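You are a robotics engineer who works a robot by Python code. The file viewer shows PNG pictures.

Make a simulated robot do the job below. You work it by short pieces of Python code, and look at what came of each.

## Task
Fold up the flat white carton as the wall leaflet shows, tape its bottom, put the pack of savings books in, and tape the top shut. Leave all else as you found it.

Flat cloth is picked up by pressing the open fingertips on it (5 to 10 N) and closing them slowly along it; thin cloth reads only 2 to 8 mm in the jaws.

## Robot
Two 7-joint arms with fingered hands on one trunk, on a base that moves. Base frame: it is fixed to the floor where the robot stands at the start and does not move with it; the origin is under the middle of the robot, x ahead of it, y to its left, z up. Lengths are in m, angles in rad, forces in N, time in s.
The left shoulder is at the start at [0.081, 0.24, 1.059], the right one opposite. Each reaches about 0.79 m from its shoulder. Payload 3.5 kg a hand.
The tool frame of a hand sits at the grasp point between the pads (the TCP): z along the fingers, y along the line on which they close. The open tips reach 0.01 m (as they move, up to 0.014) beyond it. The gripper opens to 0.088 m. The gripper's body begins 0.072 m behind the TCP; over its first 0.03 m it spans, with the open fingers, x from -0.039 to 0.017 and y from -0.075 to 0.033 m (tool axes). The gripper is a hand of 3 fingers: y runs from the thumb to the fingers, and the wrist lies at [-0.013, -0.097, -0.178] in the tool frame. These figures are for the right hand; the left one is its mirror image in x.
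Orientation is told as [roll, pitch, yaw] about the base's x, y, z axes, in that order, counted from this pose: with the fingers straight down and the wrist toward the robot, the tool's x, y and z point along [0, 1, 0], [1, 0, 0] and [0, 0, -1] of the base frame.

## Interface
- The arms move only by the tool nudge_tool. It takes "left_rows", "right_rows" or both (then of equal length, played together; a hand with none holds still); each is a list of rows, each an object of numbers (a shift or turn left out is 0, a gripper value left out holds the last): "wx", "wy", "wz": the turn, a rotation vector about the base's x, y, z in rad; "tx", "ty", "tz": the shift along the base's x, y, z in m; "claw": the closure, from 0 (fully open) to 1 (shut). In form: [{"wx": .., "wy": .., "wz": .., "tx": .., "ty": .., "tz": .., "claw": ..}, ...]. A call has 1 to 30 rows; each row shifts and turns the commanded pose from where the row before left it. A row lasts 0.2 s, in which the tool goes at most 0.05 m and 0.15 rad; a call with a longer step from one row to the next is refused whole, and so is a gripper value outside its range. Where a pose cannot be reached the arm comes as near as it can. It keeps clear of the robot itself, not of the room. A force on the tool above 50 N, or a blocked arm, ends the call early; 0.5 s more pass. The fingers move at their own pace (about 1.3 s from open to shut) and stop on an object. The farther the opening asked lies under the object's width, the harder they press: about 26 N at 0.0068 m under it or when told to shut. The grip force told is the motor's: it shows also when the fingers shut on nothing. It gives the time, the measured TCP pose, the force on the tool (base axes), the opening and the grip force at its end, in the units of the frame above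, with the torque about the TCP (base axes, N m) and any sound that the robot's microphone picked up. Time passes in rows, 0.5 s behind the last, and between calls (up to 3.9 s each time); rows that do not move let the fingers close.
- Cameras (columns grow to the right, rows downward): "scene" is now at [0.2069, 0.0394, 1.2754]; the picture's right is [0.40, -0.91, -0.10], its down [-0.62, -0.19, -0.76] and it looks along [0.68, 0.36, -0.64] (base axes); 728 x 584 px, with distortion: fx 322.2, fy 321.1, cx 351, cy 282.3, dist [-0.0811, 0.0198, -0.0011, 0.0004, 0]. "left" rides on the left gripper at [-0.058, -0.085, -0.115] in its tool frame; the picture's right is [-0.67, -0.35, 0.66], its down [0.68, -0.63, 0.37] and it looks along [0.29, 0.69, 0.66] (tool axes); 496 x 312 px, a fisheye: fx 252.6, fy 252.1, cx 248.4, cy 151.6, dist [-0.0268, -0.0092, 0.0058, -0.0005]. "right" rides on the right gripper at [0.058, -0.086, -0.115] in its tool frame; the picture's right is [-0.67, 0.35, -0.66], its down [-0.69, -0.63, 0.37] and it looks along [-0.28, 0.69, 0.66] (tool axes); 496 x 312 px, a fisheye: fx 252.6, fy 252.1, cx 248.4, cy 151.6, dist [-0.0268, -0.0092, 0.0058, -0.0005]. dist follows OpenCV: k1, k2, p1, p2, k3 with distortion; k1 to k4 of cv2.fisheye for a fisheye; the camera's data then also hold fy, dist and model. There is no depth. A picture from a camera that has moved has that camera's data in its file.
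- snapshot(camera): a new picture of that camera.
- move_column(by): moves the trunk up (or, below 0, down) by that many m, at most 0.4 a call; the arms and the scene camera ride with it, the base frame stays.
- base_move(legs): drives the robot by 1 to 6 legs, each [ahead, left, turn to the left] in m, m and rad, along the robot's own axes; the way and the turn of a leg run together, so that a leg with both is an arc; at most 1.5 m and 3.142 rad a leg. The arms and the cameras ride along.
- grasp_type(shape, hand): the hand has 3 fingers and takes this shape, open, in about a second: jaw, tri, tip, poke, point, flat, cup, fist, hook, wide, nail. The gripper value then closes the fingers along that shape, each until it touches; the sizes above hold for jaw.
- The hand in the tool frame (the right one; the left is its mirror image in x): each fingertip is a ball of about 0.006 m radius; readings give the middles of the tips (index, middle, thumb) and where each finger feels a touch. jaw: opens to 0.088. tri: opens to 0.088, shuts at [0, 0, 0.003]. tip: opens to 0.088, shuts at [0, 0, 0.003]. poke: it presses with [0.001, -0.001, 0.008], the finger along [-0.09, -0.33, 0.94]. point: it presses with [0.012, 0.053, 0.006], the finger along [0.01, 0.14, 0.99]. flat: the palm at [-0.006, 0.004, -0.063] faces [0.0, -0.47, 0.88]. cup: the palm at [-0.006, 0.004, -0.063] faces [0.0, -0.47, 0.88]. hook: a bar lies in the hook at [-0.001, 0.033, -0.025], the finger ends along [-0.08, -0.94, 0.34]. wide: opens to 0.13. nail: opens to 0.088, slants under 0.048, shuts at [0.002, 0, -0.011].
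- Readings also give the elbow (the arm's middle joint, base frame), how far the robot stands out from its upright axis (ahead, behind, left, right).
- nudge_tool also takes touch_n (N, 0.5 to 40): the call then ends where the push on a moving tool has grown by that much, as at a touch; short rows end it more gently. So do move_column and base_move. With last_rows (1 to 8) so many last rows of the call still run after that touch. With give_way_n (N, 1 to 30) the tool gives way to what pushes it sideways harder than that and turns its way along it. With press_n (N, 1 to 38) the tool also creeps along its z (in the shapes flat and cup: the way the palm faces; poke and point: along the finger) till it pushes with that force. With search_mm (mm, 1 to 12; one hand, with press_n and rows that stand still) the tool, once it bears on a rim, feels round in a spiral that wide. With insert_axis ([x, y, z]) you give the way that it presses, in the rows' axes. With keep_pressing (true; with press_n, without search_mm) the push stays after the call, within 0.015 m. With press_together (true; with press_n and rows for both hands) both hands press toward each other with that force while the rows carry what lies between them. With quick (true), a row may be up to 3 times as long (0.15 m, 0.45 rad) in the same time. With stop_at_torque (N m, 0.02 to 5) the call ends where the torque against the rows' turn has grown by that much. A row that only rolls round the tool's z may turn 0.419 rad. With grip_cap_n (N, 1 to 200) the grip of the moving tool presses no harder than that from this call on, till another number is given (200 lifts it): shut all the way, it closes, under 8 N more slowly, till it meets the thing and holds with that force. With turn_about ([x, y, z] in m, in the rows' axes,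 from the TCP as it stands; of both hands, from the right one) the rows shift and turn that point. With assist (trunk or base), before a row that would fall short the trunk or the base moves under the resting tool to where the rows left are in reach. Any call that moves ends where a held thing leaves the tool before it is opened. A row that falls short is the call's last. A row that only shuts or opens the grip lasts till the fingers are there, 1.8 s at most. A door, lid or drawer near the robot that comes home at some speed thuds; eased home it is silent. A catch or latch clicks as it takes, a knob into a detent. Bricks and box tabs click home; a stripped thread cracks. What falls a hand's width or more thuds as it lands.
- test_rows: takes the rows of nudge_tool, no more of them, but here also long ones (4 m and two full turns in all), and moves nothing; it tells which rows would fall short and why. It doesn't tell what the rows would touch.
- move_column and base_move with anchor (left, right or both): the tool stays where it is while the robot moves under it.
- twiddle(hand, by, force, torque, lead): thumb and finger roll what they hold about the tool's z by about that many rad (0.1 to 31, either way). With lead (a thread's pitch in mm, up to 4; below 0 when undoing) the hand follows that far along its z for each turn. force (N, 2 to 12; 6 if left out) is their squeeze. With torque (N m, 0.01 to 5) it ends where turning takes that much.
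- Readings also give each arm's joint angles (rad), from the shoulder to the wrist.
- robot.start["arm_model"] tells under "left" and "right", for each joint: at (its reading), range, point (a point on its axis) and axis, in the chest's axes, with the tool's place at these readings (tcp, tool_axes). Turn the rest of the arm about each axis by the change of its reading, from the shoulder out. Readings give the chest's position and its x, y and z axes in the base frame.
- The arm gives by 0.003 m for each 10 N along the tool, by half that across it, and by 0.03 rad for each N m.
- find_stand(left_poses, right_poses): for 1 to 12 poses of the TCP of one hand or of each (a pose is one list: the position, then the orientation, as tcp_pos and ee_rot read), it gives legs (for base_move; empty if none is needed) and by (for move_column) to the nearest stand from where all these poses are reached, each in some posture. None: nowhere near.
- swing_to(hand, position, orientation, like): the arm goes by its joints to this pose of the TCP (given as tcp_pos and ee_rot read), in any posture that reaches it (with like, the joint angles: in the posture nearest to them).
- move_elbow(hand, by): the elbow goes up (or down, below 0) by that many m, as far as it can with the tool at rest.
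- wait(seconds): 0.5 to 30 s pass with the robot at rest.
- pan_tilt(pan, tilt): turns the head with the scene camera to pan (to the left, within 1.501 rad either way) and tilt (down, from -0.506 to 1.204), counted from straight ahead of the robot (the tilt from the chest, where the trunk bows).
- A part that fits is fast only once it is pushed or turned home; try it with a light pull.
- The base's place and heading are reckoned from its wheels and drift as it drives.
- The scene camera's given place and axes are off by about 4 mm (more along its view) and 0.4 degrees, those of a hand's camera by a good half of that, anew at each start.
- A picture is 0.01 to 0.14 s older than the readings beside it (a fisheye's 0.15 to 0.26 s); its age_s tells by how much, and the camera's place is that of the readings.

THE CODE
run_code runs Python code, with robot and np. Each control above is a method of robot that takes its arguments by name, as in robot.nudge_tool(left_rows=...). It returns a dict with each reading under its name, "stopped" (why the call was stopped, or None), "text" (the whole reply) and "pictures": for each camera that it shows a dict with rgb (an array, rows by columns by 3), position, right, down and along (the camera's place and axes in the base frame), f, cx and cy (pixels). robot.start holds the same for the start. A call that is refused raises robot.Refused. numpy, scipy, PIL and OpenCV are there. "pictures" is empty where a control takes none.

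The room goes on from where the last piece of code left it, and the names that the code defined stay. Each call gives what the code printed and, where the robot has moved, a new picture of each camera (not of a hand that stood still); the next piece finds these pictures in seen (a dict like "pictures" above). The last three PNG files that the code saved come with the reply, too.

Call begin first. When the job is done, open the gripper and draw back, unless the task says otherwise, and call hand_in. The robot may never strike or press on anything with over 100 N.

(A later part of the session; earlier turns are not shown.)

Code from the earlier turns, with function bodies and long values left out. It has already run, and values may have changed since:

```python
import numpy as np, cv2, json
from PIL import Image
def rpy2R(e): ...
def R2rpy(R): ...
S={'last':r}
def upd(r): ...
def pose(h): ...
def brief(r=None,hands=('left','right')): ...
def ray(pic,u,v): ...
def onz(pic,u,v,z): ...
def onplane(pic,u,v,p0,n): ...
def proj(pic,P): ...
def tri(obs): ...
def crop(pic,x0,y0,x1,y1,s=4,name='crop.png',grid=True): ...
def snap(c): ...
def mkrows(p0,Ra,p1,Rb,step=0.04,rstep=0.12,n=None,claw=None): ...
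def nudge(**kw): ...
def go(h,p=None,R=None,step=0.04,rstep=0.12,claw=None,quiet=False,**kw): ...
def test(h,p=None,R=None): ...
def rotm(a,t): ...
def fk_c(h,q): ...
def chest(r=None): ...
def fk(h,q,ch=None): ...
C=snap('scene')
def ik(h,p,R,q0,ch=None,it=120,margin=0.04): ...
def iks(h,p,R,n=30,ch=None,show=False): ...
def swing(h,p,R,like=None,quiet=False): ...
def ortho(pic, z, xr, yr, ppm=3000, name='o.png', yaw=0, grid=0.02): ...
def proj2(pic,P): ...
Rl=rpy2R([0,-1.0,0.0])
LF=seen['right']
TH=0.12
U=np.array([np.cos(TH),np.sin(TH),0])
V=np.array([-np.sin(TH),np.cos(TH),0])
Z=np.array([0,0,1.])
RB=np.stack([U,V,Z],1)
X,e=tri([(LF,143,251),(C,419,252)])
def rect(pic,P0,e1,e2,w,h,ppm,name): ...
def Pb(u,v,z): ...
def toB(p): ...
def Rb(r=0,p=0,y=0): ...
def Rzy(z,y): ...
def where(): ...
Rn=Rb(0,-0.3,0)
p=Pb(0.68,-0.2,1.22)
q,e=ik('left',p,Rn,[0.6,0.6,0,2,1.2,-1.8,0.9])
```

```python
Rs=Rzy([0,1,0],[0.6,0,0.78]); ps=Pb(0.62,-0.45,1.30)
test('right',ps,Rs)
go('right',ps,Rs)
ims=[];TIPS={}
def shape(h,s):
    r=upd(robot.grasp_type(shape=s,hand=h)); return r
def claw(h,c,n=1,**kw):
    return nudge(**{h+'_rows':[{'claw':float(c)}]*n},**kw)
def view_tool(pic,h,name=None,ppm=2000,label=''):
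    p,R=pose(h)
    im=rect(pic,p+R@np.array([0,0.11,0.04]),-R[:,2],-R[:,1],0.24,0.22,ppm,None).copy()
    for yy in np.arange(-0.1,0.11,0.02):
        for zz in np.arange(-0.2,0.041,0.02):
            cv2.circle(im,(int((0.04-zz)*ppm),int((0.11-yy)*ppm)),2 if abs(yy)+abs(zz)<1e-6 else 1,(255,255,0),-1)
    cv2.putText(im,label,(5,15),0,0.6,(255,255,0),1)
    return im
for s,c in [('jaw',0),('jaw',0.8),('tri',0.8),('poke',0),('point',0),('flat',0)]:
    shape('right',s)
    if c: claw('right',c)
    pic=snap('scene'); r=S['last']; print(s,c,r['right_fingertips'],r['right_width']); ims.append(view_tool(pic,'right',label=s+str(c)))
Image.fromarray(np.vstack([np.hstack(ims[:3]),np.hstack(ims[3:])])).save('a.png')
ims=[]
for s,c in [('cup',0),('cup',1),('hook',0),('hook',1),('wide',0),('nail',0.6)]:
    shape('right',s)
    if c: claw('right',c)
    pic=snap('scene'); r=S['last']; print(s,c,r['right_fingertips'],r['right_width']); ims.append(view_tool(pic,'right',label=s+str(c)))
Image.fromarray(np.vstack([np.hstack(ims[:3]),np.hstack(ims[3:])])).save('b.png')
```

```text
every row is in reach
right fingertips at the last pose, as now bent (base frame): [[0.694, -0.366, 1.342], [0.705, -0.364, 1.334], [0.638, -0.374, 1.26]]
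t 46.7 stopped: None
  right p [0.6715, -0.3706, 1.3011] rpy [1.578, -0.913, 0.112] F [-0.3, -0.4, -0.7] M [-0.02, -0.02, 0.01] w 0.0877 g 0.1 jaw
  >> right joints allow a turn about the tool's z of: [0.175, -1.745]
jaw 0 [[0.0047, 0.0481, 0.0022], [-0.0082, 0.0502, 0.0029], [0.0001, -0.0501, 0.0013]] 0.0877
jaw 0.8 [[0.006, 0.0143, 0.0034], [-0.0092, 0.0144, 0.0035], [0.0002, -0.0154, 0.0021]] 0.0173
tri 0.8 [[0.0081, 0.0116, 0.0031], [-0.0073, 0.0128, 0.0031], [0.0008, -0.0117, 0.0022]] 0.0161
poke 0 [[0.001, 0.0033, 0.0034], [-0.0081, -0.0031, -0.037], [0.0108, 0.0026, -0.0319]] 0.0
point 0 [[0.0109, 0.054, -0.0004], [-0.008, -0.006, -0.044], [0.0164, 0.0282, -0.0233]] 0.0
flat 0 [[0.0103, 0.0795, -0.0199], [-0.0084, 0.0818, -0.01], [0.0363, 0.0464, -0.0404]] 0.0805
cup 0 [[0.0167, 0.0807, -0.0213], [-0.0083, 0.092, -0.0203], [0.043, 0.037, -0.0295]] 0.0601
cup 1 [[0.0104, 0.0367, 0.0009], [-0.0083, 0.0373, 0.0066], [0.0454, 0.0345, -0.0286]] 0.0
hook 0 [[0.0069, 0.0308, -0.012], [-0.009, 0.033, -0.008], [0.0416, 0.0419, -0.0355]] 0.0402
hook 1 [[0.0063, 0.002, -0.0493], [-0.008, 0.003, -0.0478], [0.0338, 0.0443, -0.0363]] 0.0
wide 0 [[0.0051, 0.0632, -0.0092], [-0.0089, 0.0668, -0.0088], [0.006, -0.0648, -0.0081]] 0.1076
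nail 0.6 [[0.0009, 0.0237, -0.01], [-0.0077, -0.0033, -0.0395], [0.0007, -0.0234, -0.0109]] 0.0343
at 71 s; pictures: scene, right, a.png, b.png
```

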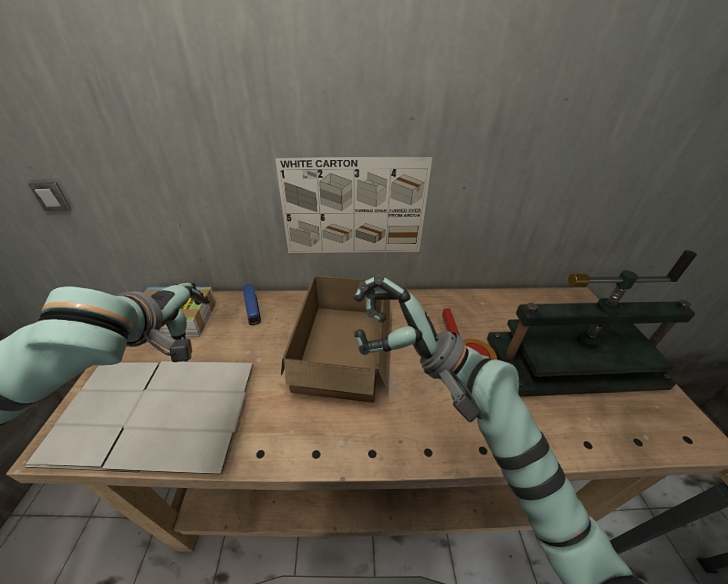

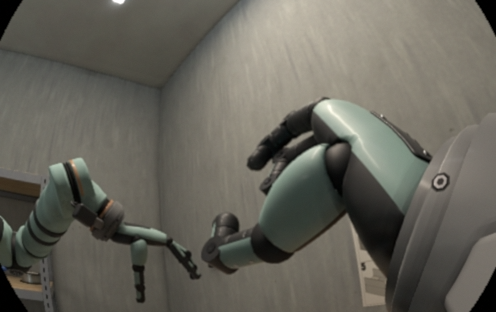

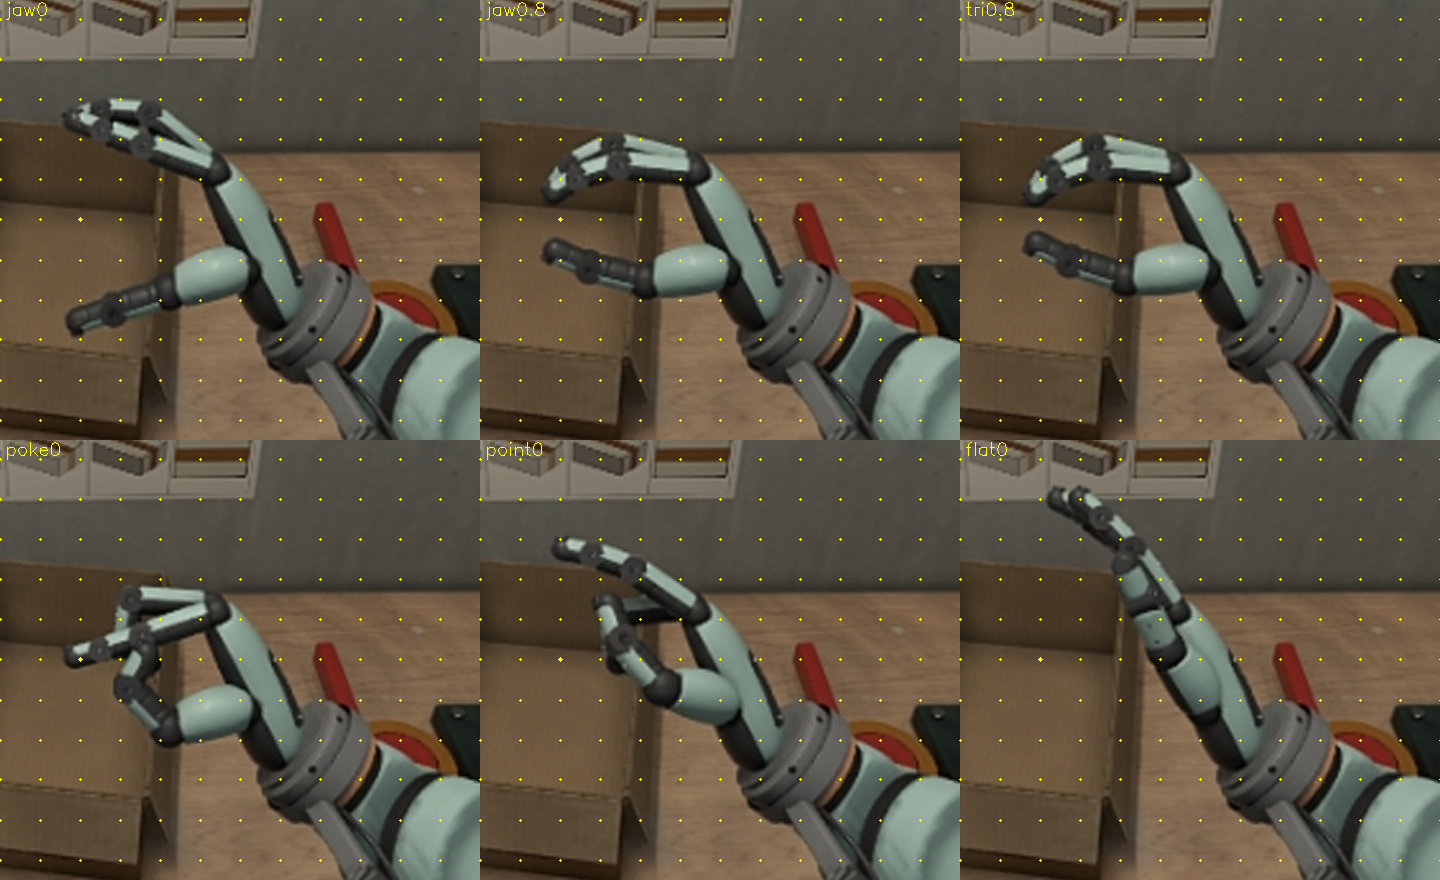

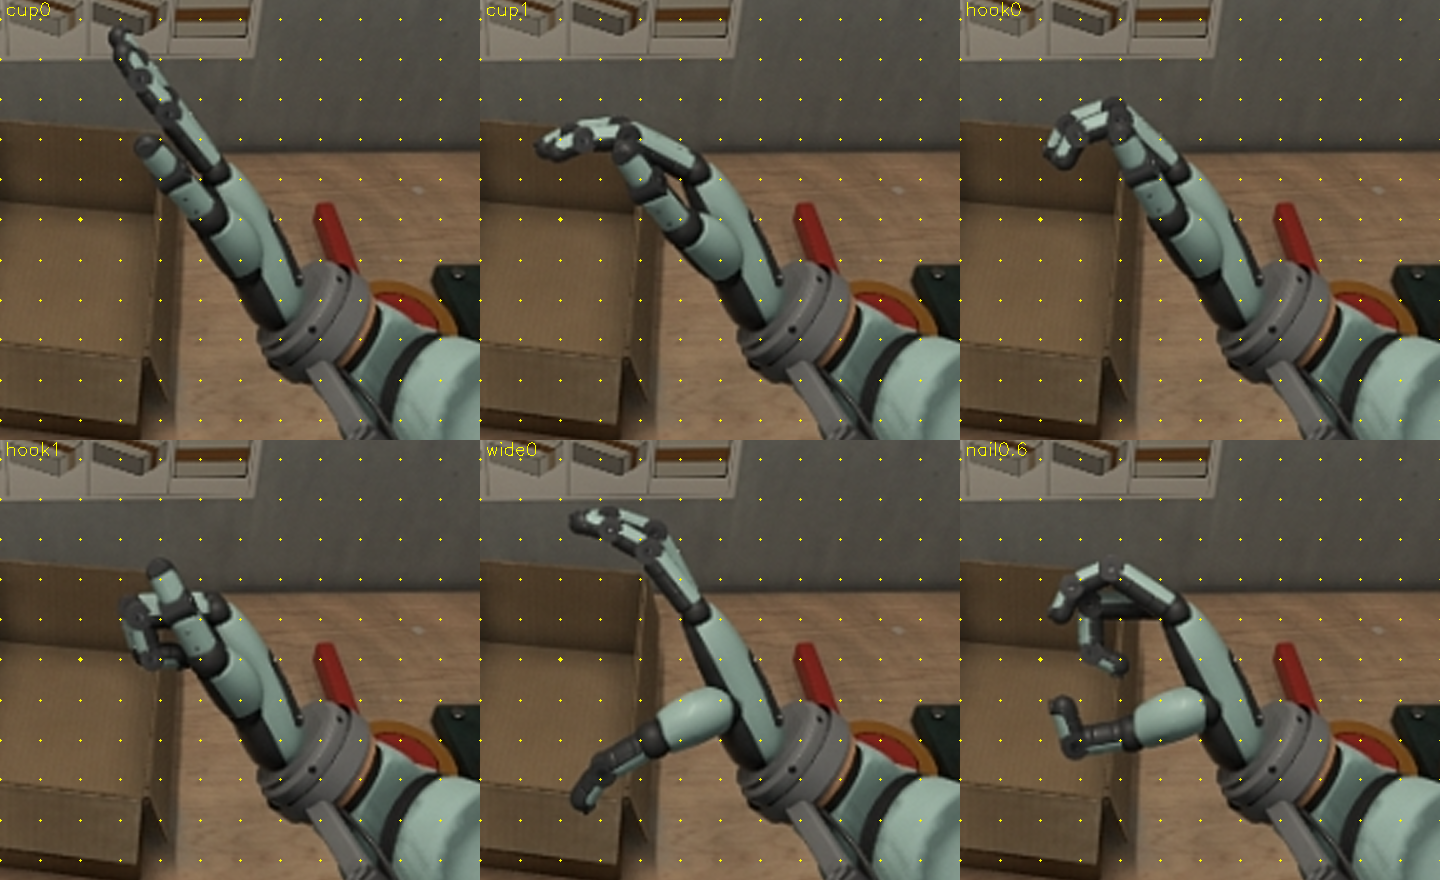

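```python
shape('right','jaw')
go('right',Pb(0.68,-0.70,1.2),Rb(0,-0.3,0))
r=upd(robot.base_move(legs=[[-0.02,0.39,0.006]])); brief(r); print(r['stands out']); where()
upd(robot.pan_tilt(pan=0.1,tilt=0.9))
```

```text
t 74.8 stopped: None
  right p [0.7568, -0.6164, 1.2016] rpy [-0.003, -0.296, 0.122] F [0.4, -0.3, 0.8] M [0.03, 0.01, -0.03] w 0.0866 g 0.1 jaw
  >> right joints allow a turn about the tool's z of: [0.524, -5.236]
t 77.8 stopped: None
  left p [0.6342, 0.2789, 1.2195] rpy [-0.002, -0.293, 0.127] F [-0.5, 0.0, 0.0] M [-0.02, 0.03, 0.0] w 0.0873 g 0.1 jaw
  right p [0.6953, -0.2195, 1.2019] rpy [-0.003, -0.294, 0.127] F [0.4, -0.2, 0.1] M [0.0, 0.01, 0.0] w 0.0866 g 0.1 jaw
[0.494, 0.265, 0.566, 0.554]
robot uv [ 0.229 -0.05 ] hd -0.004 trunk [-0.43, 0.024]
  left [0.663, 0.201, 1.2195] rpy [-0.002, -0.293, 0.007] F [-0.5, 0.1, 0.0] w 0.0873 g 0.1 q [0.53, 1.1, -0.34, 2.39, 1.18, -1.81, 1.57] elb [0.38, 0.44, 1.25]
  right [0.664, -0.3012, 1.2019] rpy [-0.003, -0.294, 0.007] F [0.4, -0.2, 0.1] w 0.0866 g 0.1 q [0.44, 1.01, -0.3, 2.38, 1.1, -1.78, 1.46] elb [0.37, -0.53, 1.22]
at 79 s; pictures: scene, right, left
```

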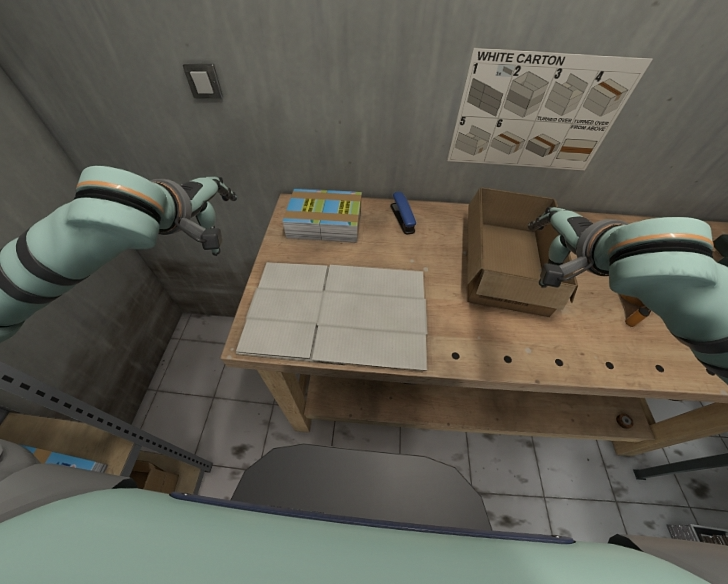

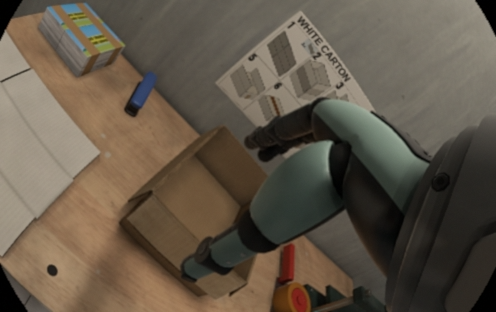

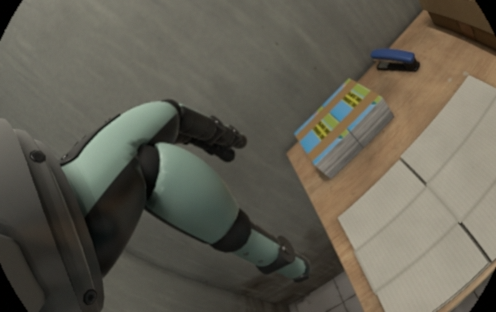

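```python
E0=seen['scene']
def gob(h,uvz=None,R=None,**kw):
    r=go(h,None if uvz is None else Pb(*uvz),R,quiet=True,**kw); rep(r,(h,)); return r
def rep(r=None,hands=('left','right')):
    r=r or S['last']
    print('t',r['t'],'stopped:',r['stopped'])
    for hh in hands:
        p=np.array(r[hh+'_tcp_pos']);R=rpy2R(r[hh+'_ee_rot'])
        print(' ',hh,np.round(toB(p),4).tolist(),'rpy',np.round(R2rpy(RB.T@R),3).tolist(),'F',np.round(toB(r[hh+'_force']),1).tolist(),'M',np.round(toB(r[hh+'_moment']),2).tolist(),'w',r[hh+'_width'],'g',r[hh+'_grip_force'],'q',np.round(r[hh+'_joint angles'],2).tolist(),'elb',np.round(toB(r[hh+'_elbow']),2).tolist())
    known=('t:','left_tcp','left_ee','left_force:','left_moment','left_width','left_grip','left_shape','left_fingertips','left_joint','left_elbow','right_tcp','right_ee','right_force:','right_moment','right_width','right_grip','right_shape','right_fingertips','right_joint','right_elbow','trunk travel','robot x','stands out','chest ','head pan','at ','left joints allow','right joints allow')
    for l in r['text'].split('\n'):
        if not l.startswith(known): print('  >>',l)
def tips(h):
    p,R=pose(h); return toB(p+np.array(S['last'][h+'_fingertips'])@R.T)
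shape('right','poke')
gob('right',(0.69,-0.225,0.93),Rb(0,0,0))
r=gob('right',(0.69,-0.225,0.875),step=0.004,touch_n=2)
print(tips('right'))
r=upd(robot.wait(seconds=0.6)); rep(r,('right',)); print(tips('right'))
gob('right',(0.69,-0.225,0.96))
ortho(E0,0.885,(0.52,1.22),(-0.6,0.35),1200,'o.png',yaw=TH,grid=0.05);
```

```text
t 82.8 stopped: None
  right [0.691, -0.223, 0.9308] rpy [-0.002, -0.003, 0.002] F [0.1, 0.6, 0.0] M [-0.05, 0.02, 0.0] w 0.0004 g 0.1 q [0.41, 0.59, -0.76, 1.71, 0.58, -1.36, 1.3] elb [0.38, -0.43, 1.13]
t 85.7 stopped: stopped in row 12 (right hand): the force on the tool changed by as much as was asked; the commanded pose now lies on the row's line, as far along as the tool got
  right [0.69, -0.2247, 0.8889] rpy [-0.002, -0.005, 0.002] F [-0.6, 0.7, 1.7] M [0.02, -0.0, -0.02] w 0.0004 g 0.0 q [0.39, 0.55, -0.79, 1.58, 0.48, -1.21, 1.27] elb [0.38, -0.42, 1.12]
  >> right_touch: [[0.004, 0.0026, 0.0092], -, -]
  >> stopped in row 12 (right hand): the force on the tool changed by as much as was asked; the commanded pose now lies on the row's line, as far along as the tool got
[[ 0.68997093 -0.22271831  0.88609604]
 [ 0.68557752 -0.2330415   0.92889522]
 [ 0.68648026 -0.21985129  0.9230734 ]]
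t 86.3 stopped: None
  right [0.6898, -0.226, 0.8886] rpy [-0.002, -0.003, 0.002] F [-0.1, -0.6, 0.2] M [-0.02, -0.01, -0.01] w 0.0004 g 0.1 q [0.39, 0.55, -0.79, 1.58, 0.48, -1.21, 1.27] elb [0.38, -0.42, 1.12]
  >> left_mean force: [0.39, -0.14, 0.07]
  >> right_mean force: [-0.4, -0.04, 0.24]
[[ 0.68880861 -0.22391038  0.88609282]
 [ 0.68550189 -0.23433199  0.92860394]
 [ 0.68639299 -0.22114181  0.92278028]]
t 87.9 stopped: None
  right [0.691, -0.2219, 0.9615] rpy [-0.002, -0.005, 0.002] F [-0.1, -0.7, 0.2] M [0.01, 0.02, 0.02] w 0.0004 g 0.0 q [0.41, 0.59, -0.7, 1.79, 0.65, -1.48, 1.3] elb [0.38, -0.43, 1.13]
at 88 s; pictures: scene, right, o.png
```

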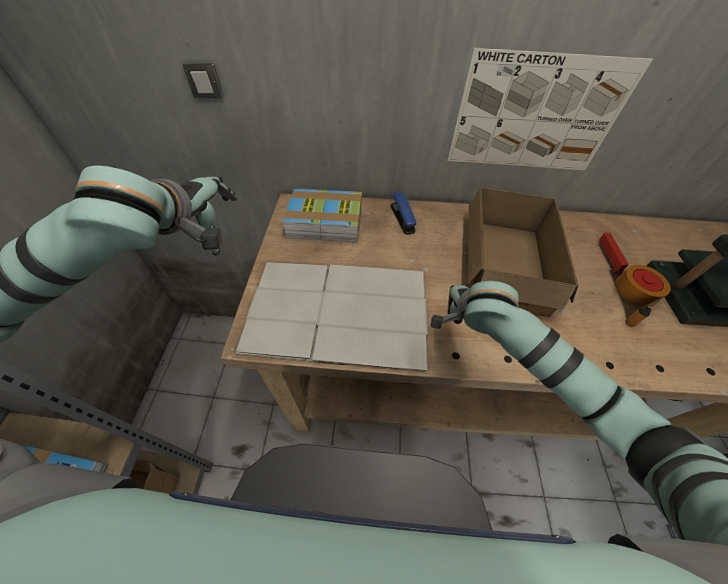

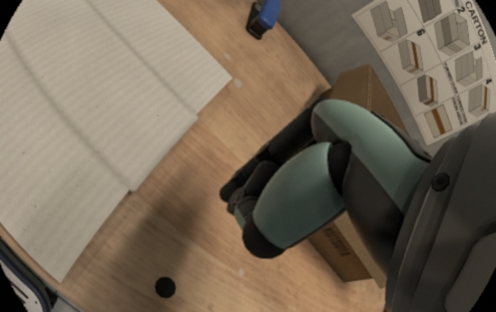

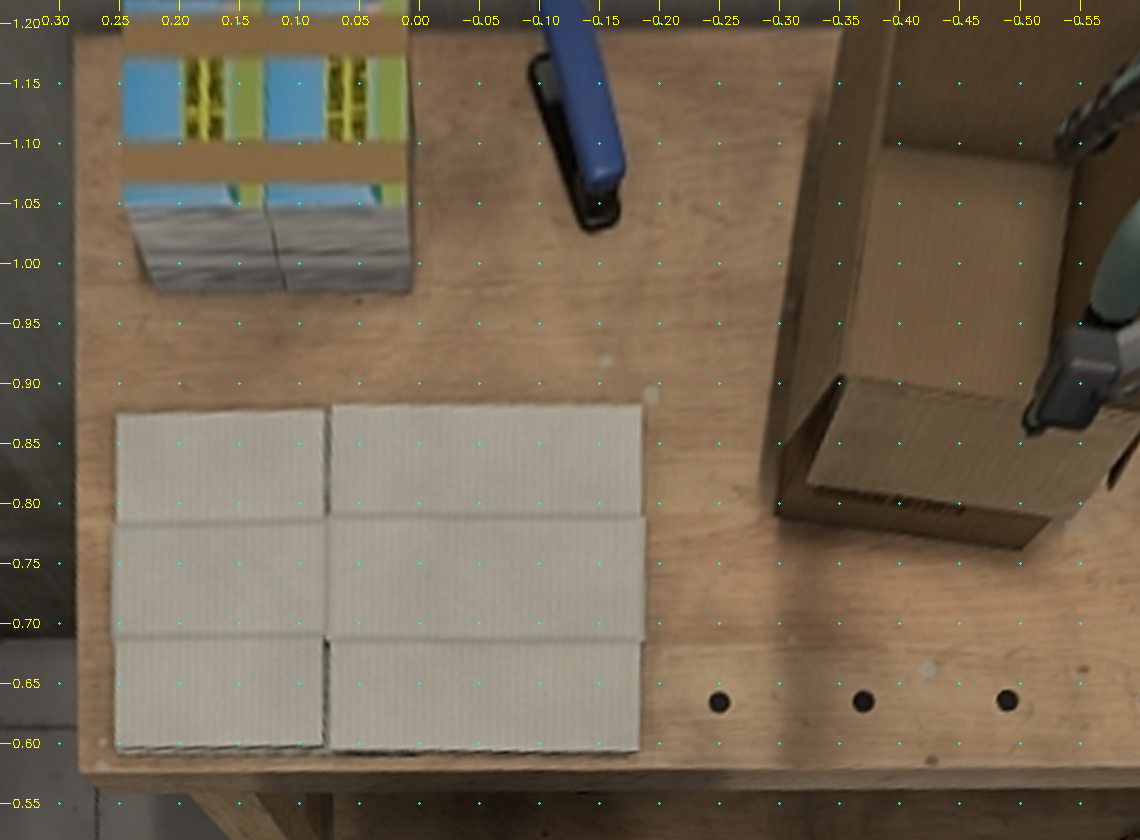

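```python
ZT=0.880
H1=seen['right']; E1=seen['scene']
def triB(obs):
    X,e=tri(obs); return np.round(toB(X),4).tolist(),e
def onzB(pic,u,v,z): return np.round(toB(onz(pic,u,v,z)),4)
def orthoB(pic,z,ur,vr,ppm=2000,name='o.png',grid=0.02): return ortho(pic,z,ur,vr,ppm,name,yaw=TH,grid=grid)
orthoB(H1,0.887,(0.56,0.9),(-0.28,0.1),2500,'a.png')
orthoB(E1,0.887,(0.56,0.9),(-0.28,0.3),2000,'b.png');
```

```text
at 88 s; pictures: a.png, b.png
```

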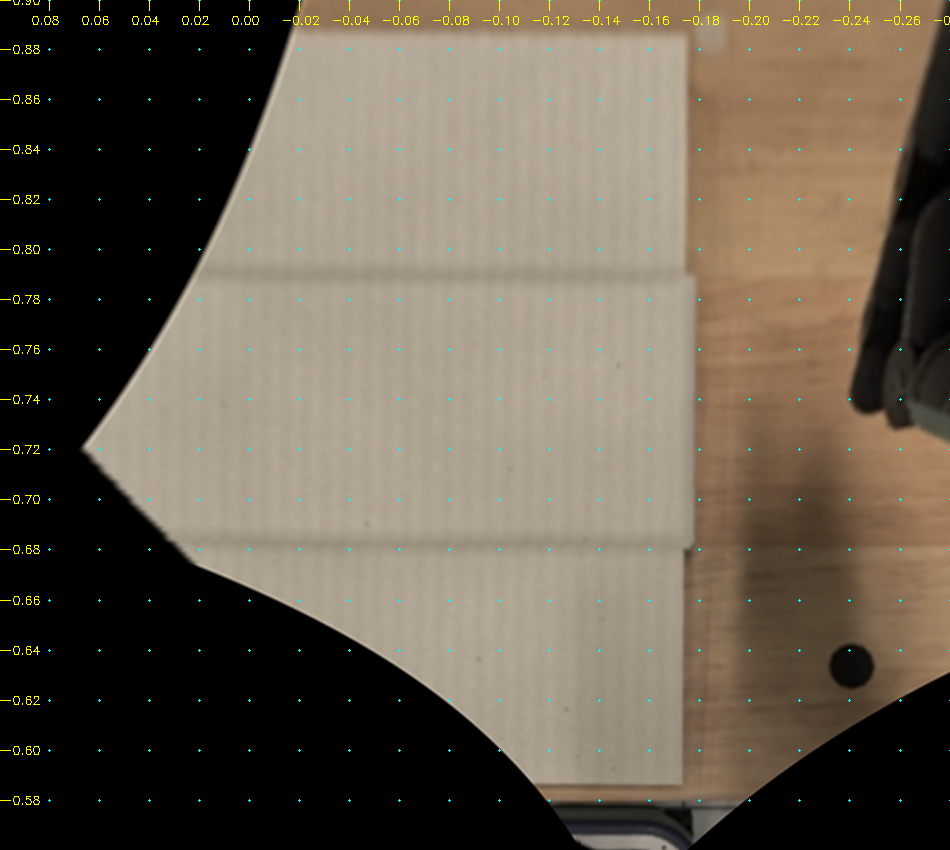

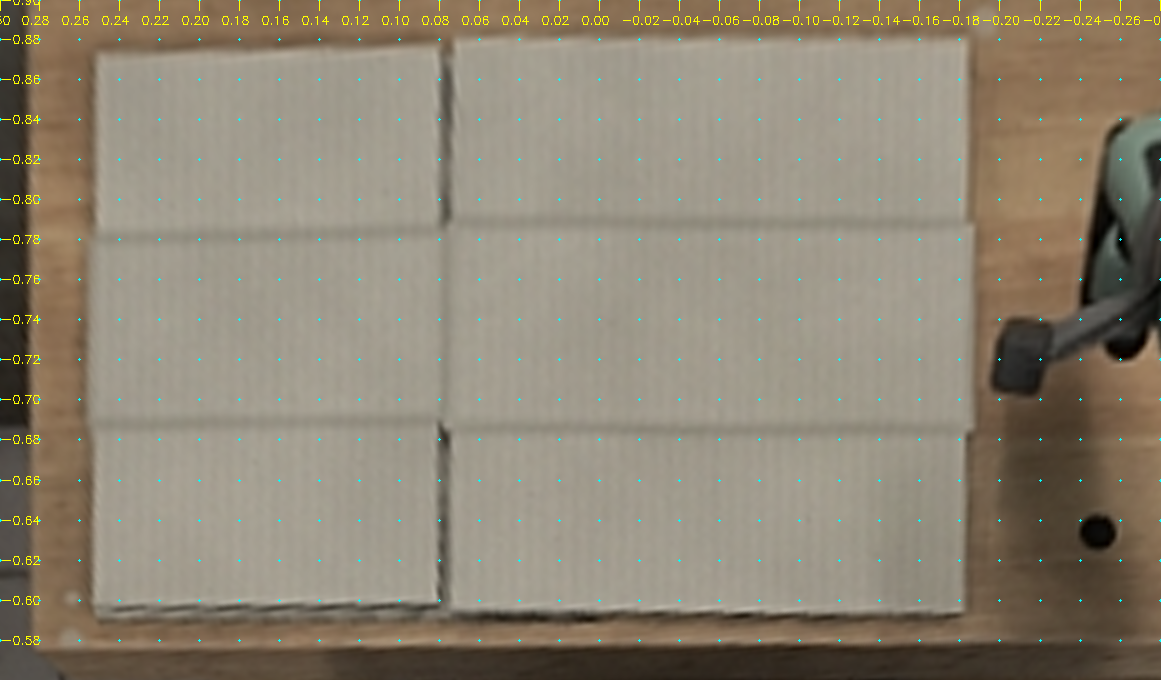

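```python
def testb(h,uvz=None,R=None):
    p0,Ra=pose(h)
    p=p0 if uvz is None else Pb(*uvz); R=Ra if R is None else R
    rows=mkrows(p0,Ra,p,R,0.05,0.15)
    if len(rows)>30: rows=mkrows(p0,Ra,p,R,n=30)
    t=robot.test_rows(**{h+'_rows':rows})['text']; print(t.split('\n')[0]); return t
shape('left','poke')
RL=Rzy([0.2,-0.7,-0.7],[1,0,0])
testb('left',(0.735,0.29,0.95),RL)
q,e=ik('left',Pb(0.735,0.275,0.89),RL,S['last']['left_joint angles']); print(q,e,np.round(toB(fk('left',q)[2]),3))
print(toB([0.335,0.64,0]))
```

```text
every row is in reach
[ 0.76922325  0.89693211 -1.72198521  0.90979144  0.83087794  0.66269554
  1.24079951] 0.0002565074319116935 [[0.237 0.122 1.357]
 [0.251 0.188 1.363]
 [0.303 0.252 1.326]
 [0.433 0.384 1.221]
 [0.493 0.406 1.15 ]
 [0.605 0.393 0.991]
 [0.646 0.368 0.965]]
[0.40920671 0.59529394 0.        ]
at 90 s; pictures: scene, left
```

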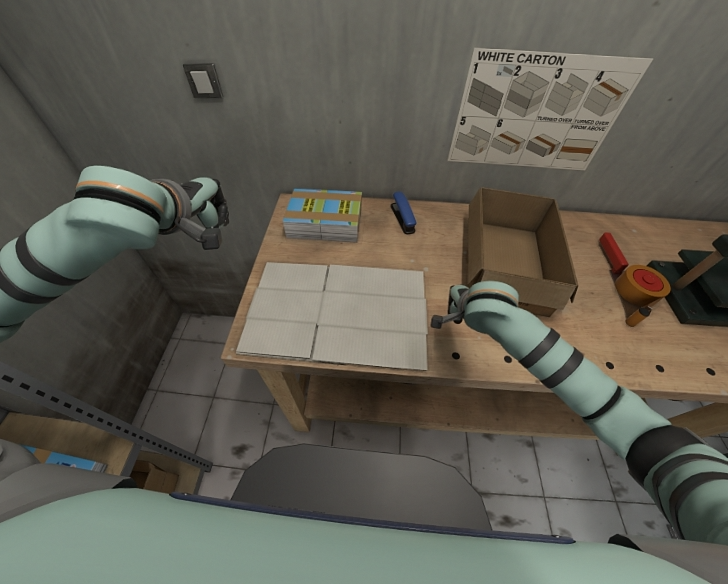

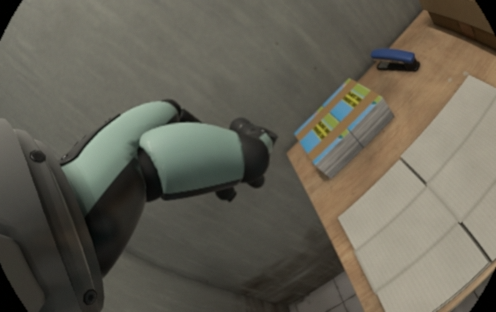

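```python
gob('left',(0.72,0.22,1.03),Rb(0,-0.2,0))
gob('left',(0.735,0.27,0.97),Rzy([0.2,-0.45,-0.87],[1,0,0]))
gob('left',(0.735,0.285,0.93),RL)
print(S['last']['stands out'])
```

```text
t 91.0 stopped: None
  left [0.7209, 0.2213, 1.0305] rpy [-0.002, -0.202, 0.006] F [0.2, -0.4, 0.2] M [-0.03, 0.01, -0.03] w 0.0 g 0.1 q [0.35, 0.88, -0.56, 1.92, 0.66, -1.24, 1.21] elb [0.36, 0.4, 1.18]
t 92.9 stopped: None
  left [0.7346, 0.2713, 0.9713] rpy [-0.481, -0.179, 0.087] F [-0.2, 0.2, -0.1] M [-0.01, 0.04, 0.03] w 0.0 g 0.1 q [0.34, 1.03, -0.69, 1.52, 1.13, -0.36, 0.72] elb [0.35, 0.44, 1.21]
t 94.4 stopped: None
  left [0.7353, 0.2824, 0.9283] rpy [-0.799, -0.14, 0.148] F [0.6, -0.1, 0.3] M [0.03, -0.03, 0.01] w 0.0 g 0.1 q [0.26, 0.77, -0.41, 1.12, 2.22, -0.57, -0.34] elb [0.34, 0.38, 1.15]
[0.536, 0.265, 0.518, 0.46]
at 94 s; pictures: scene, left
```

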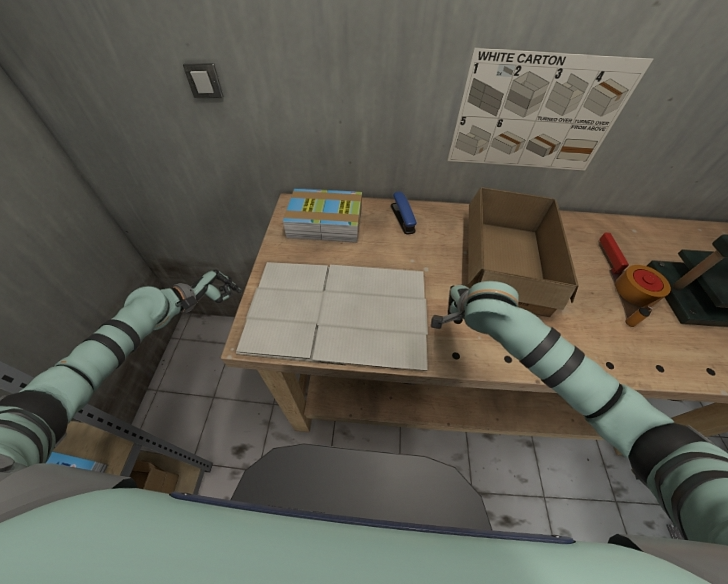

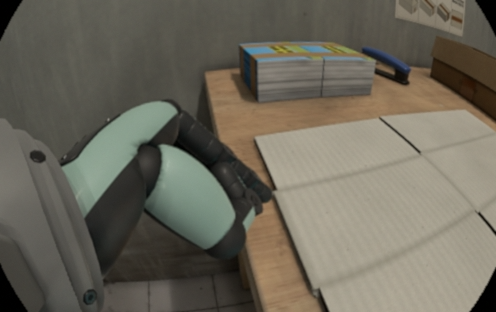

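```python
H2=seen['left']
crop(H2,220,110,380,312,5,'a.png')
for uv in [(255,137),(274,191),(313,291)]: print(onzB(H2,*uv,0.887))
print(tips('left'), proj(H2,tips('left')@RB.T))
RR=Rzy([0.2,0.7,-0.7],[1,0,0])
gob('right',(0.735,-0.21,0.93),RR)
print(tips('right'))
```

```text
[0.8736 0.2526 0.887 ]
[0.7808 0.2573 0.887 ]
[0.6831 0.2592 0.887 ]
[[0.73584883 0.27905244 0.92792564]
 [0.72448458 0.31527463 0.94971799]
 [0.72517391 0.30231351 0.95629249]] [[263.36841533 196.79192785]
 [200.56486562 192.5373921 ]
 [224.18949447 178.34971233]]
t 96.2 stopped: None
  right [0.733, -0.2113, 0.9298] rpy [0.793, -0.132, -0.137] F [-0.5, 0.3, 0.4] M [-0.04, -0.05, -0.03] w 0.0004 g 0.0 q [0.36, 0.68, -0.76, 1.41, 0.86, -0.24, 0.96] elb [0.37, -0.46, 1.14]
[[ 0.73322752 -0.20858881  0.92994727]
 [ 0.7212791  -0.24437096  0.95113886]
 [ 0.72329673 -0.23112756  0.95654548]]
at 96 s; pictures: scene, right, a.png
```

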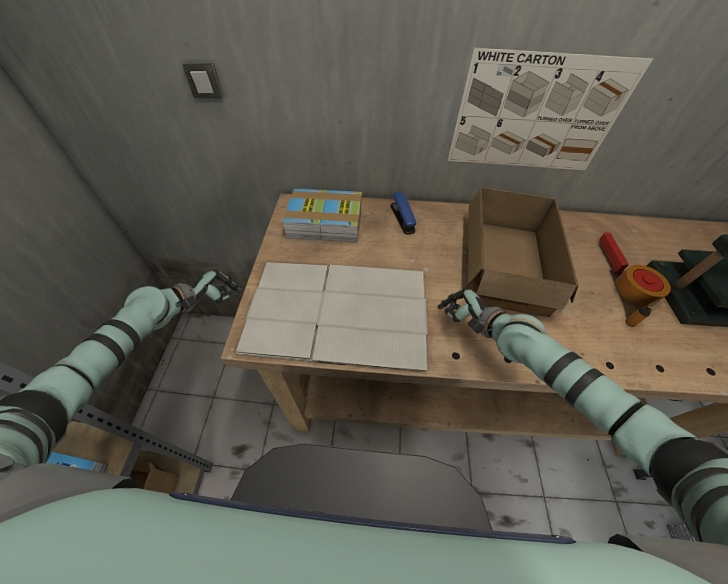

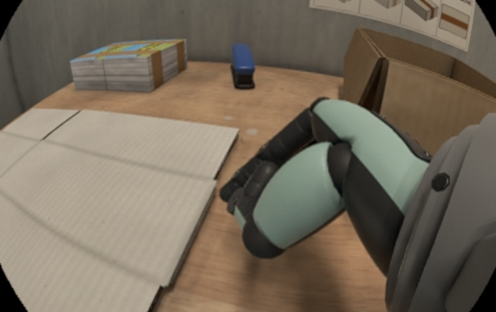

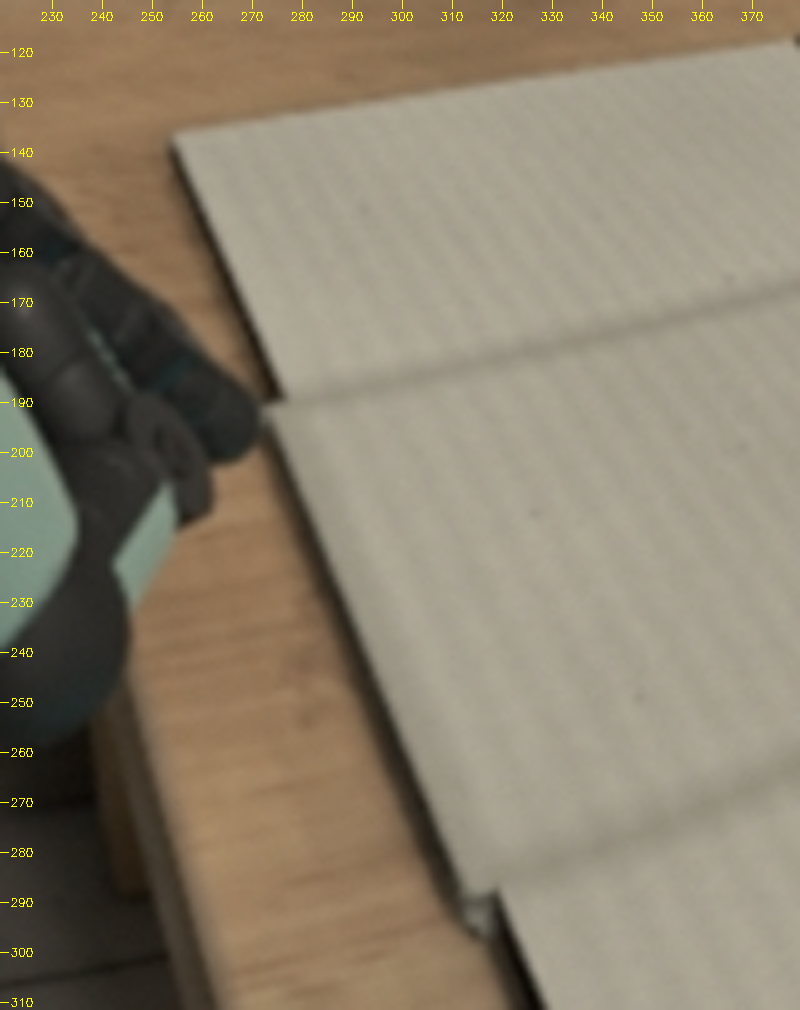

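```python
H3=seen['right']
crop(H3,130,110,290,312,5,'a.png')
print(triB([(H3,239,128),(H1,231,78)]),triB([(H3,215,181),(H1,197,117)]),triB([(H3,169,286),(H1,133,191)]))
TIP={'left':np.array([-0.001,0.0033,0.0034]),'right':np.array([0.001,0.0033,0.0034])}
def gotip(h,uvz,R=None,tip=None,**kw):
    R=pose(h)[1] if R is None else R
    t=np.array(S['last'][h+'_fingertips'][0]) if tip is None else np.array(tip)
    r=go(h,Pb(*uvz)-R@t,R,quiet=True,**kw); rep(r,(h,)); print('  tip',np.round(tips(h)[0],4)); return r
gotip('left',(0.732,0.275,0.895),RL)
gotip('left',(0.732,0.275,0.88),RL,step=0.003,touch_n=2)
```

```text
([0.8781, -0.1743, 0.8931], [0.0022, 0.0022]) ([0.785, -0.1767, 0.8922], [0.0007, 0.0007]) ([0.6824, -0.1766, 0.8857], [0.0003, 0.0003])
t 97.6 stopped: None
  left [0.7309, 0.2784, 0.8991] rpy [-0.796, -0.138, 0.139] F [-0.0, 0.7, 0.0] M [-0.04, 0.02, -0.02] w 0.0 g 0.1 q [0.27, 0.67, -0.35, 0.98, 2.26, -0.65, -0.47] elb [0.35, 0.36, 1.13]
  tip [0.7314 0.275  0.8987]
t 99.1 stopped: stopped in row 5 (left hand): the force on the tool changed by as much as was asked; the commanded pose now lies on the row's line, as far along as the tool got
  left [0.7308, 0.2795, 0.887] rpy [-0.796, -0.138, 0.141] F [-0.2, 0.7, -0.1] M [0.02, -0.04, -0.02] w 0.0 g 0.0 q [0.28, 0.63, -0.32, 0.92, 2.27, -0.68, -0.52] elb [0.35, 0.35, 1.13]
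  >> left_touch: [[0.0033, 0.0022, 0.0077], -, -]
  >> stopped in row 5 (left hand): the force on the tool changed by as much as was asked; the commanded pose now lies on the row's line, as far along as the tool got
  tip [0.7308 0.2762 0.8867]
at 99 s; pictures: scene, left, a.png
```

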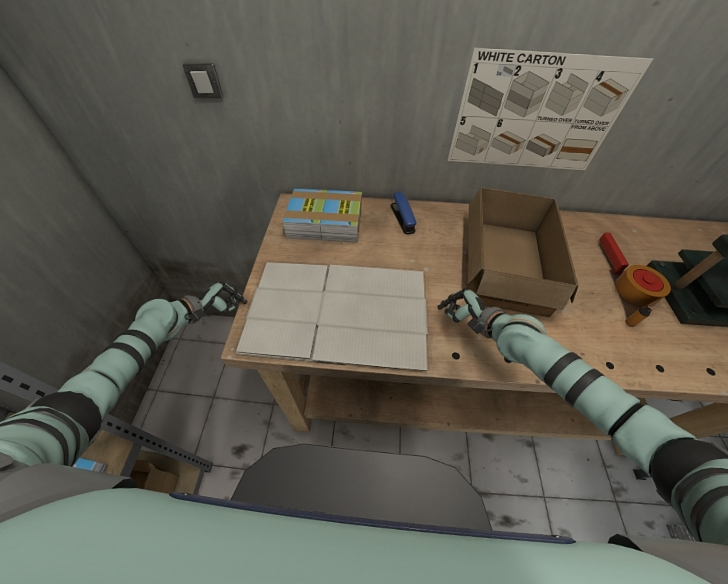

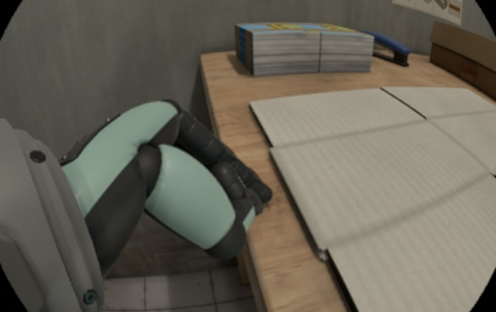

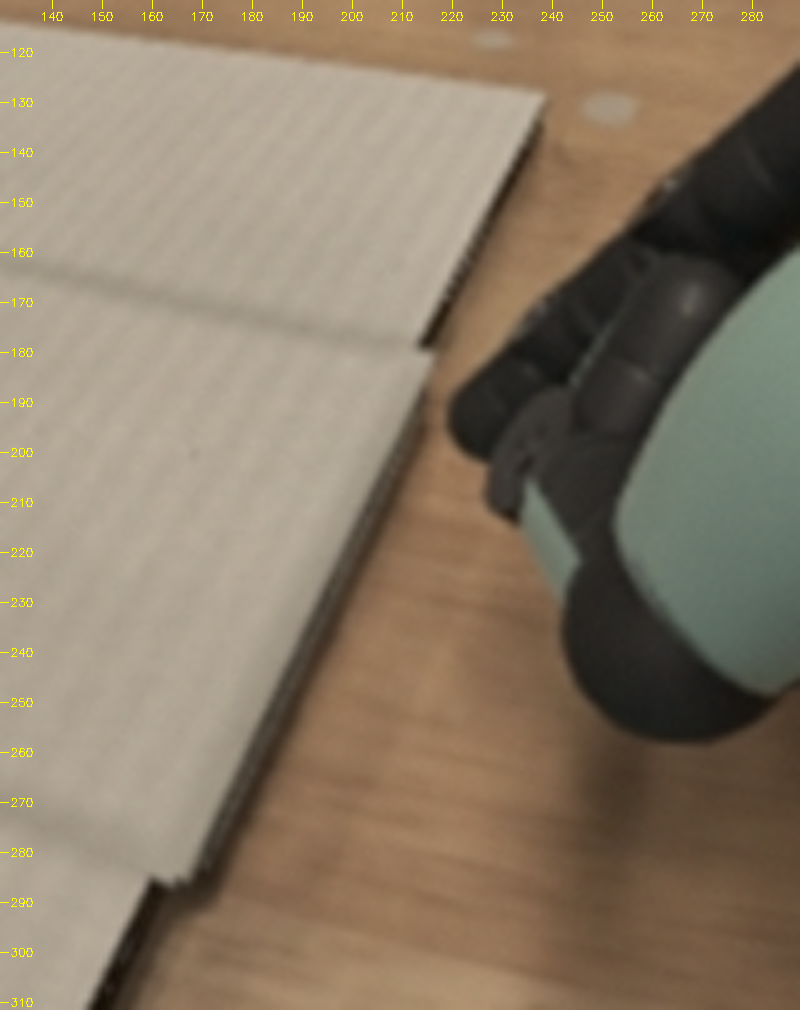

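```python
def rel(h,d,n=None,step=0.01,w=(0,0,0),hold=0,quiet=False,**kw):
    d=RB@np.array(d,float); w=RB@np.array(w,float)
    n=n or max(1,int(np.ceil(max(np.linalg.norm(d)/step,np.linalg.norm(w)/0.1))))
    rows=[dict(tx=d[0]/n,ty=d[1]/n,tz=d[2]/n,wx=w[0]/n,wy=w[1]/n,wz=w[2]/n) for i in range(n)]+[{'tx':0.}]*hold
    r=nudge(**{h+'_rows':[{k:float(v) for k,v in x.items()} for x in rows]},**kw)
    if not quiet: rep(r,(h,)); print('  tip',np.round(tips(h)[0],4))
    return r
rel('left',(0,-0.011,0.0005),step=0.003)
gotip('right',(0.732,-0.197,0.896),RR)
gotip('right',(0.732,-0.197,0.88),RR,step=0.003,touch_n=2)
H4=snap('right'); crop(H4,130,110,290,312,5,'a.png')
```

```text
t 100.2 stopped: None
  left [0.7298, 0.2669, 0.8871] rpy [-0.796, -0.138, 0.141] F [0.6, 0.5, 2.2] M [-0.01, 0.02, 0.01] w 0.0 g 0.0 q [0.27, 0.63, -0.34, 0.96, 2.24, -0.64, -0.5] elb [0.35, 0.35, 1.13]
  >> left_touch: [[0.0027, 0.0027, 0.0073], -, -]
  tip [0.7296 0.264  0.8864]
t 100.9 stopped: None
  right [0.7297, -0.2003, 0.896] rpy [0.794, -0.14, -0.137] F [-0.5, -0.8, -0.4] M [0.0, 0.02, 0.01] w 0.0004 g 0.1 q [0.38, 0.62, -0.83, 1.28, 0.84, -0.11, 0.9] elb [0.37, -0.44, 1.13]
  >> left_touch: [[0.0022, 0.0017, 0.0077], -, -]
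  tip [ 0.7299 -0.1976  0.8961]
t 102.4 stopped: stopped in row 5 (right hand): the force on the tool changed by as much as was asked; the commanded pose now lies on the row's line, as far along as the tool got
  right [0.7326, -0.201, 0.8866] rpy [0.795, -0.139, -0.144] F [-0.7, 0.5, 2.0] M [0.0, 0.03, -0.02] w 0.0004 g 0.1 q [0.4, 0.61, -0.86, 1.23, 0.84, -0.07, 0.89] elb [0.38, -0.43, 1.13]
  >> right_touch: [[-0.0037, 0.003, 0.0081], -, -]
  >> stopped in row 5 (right hand): the force on the tool changed by as much as was asked; the commanded pose now lies on the row's line, as far along as the tool got
  tip [ 0.7342 -0.1981  0.8866]
at 102 s; pictures: scene, right, left, a.png
```

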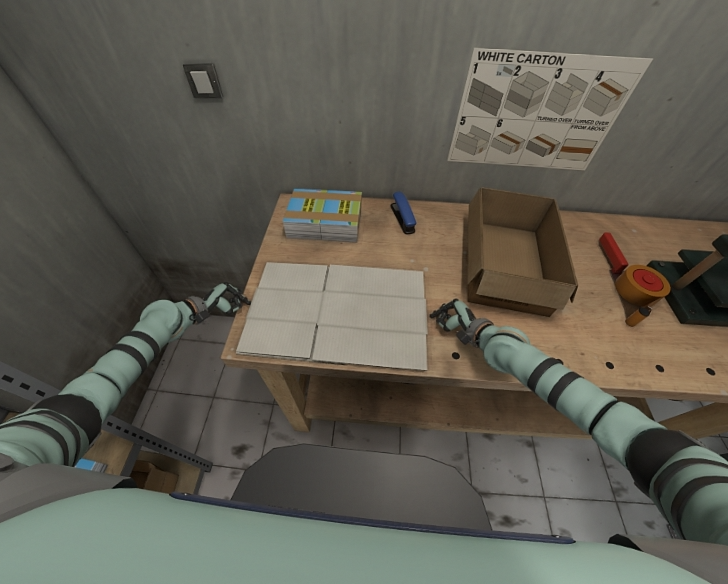

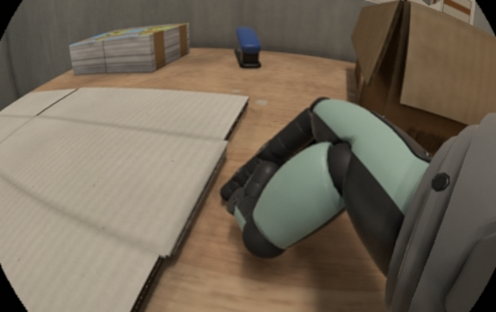

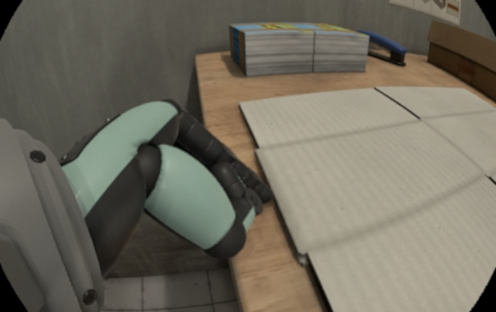

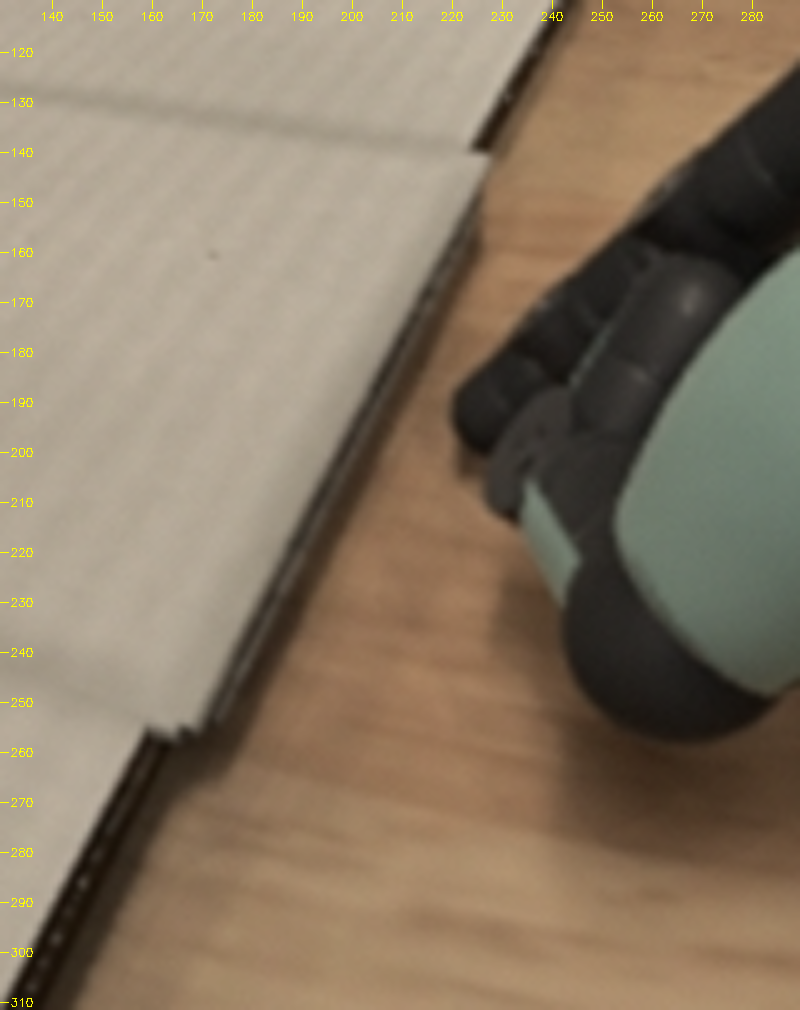

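```python
print(triB([(H3,215.5,180.5),(H4,227,141),(H1,197,117)]),triB([(H3,166,286),(H4,164,257),(H1,133,191)]),triB([(H3,239,128),(H4,249,97),(H1,231,78)]))
rel('right',(0,0,0.0012),n=1,quiet=True)
r=rel('right',(0,0.024,0),step=0.002,touch_n=4); rep(r)
```

```text
([0.7846, -0.1774, 0.8937], [0.0004, 0.0014, 0.0018]) ([0.6799, -0.1763, 0.8914], [0.0006, 0.0005, 0.0001]) ([0.8768, -0.175, 0.8944], [0.0017, 0.0013, 0.0029])
t 105.6 stopped: stopped in row 10 (right hand): the force on the tool changed by as much as was asked; the commanded pose now lies on the row's line, as far along as the tool got
  right [0.7326, -0.1862, 0.8883] rpy [0.794, -0.137, -0.144] F [-0.2, -1.8, -0.6] M [-0.02, -0.01, -0.01] w 0.0004 g 0.0 q [0.37, 0.55, -0.8, 1.24, 0.81, -0.13, 0.89] elb [0.37, -0.42, 1.12]
  >> left_touch: [[-0.0036, 0.0032, 0.0097], -, -]
  >> right_touch: [[0.0049, 0.0008, 0.0075], -, -]
  >> stopped in row 10 (right hand): the force on the tool changed by as much as was asked; the commanded pose now lies on the row's line, as far along as the tool got
  tip [ 0.7326 -0.1839  0.8886]
t 105.6 stopped: stopped in row 10 (right hand): the force on the tool changed by as much as was asked; the commanded pose now lies on the row's line, as far along as the tool got
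  left [0.7299, 0.2709, 0.8879] rpy [-0.796, -0.138, 0.141] F [-0.3, 2.2, -0.1] M [0.03, 0.02, -0.02] w 0.0 g 0.1 q [0.27, 0.63, -0.34, 0.96, 2.24, -0.65, -0.5] elb [0.35, 0.35, 1.13]
  right [0.7326, -0.1862, 0.8883] rpy [0.794, -0.137, -0.144] F [-0.2, -1.8, -0.6] M [-0.02, -0.01, -0.01] w 0.0004 g 0.0 q [0.37, 0.55, -0.8, 1.24, 0.81, -0.13, 0.89] elb [0.37, -0.42, 1.12]
  >> left_touch: [[-0.0036, 0.0032, 0.0097], -, -]
  >> right_touch: [[0.0049, 0.0008, 0.0075], -, -]
  >> stopped in row 10 (right hand): the force on the tool changed by as much as was asked; the commanded pose now lies on the row's line, as far along as the tool got
at 106 s; pictures: scene, right
```

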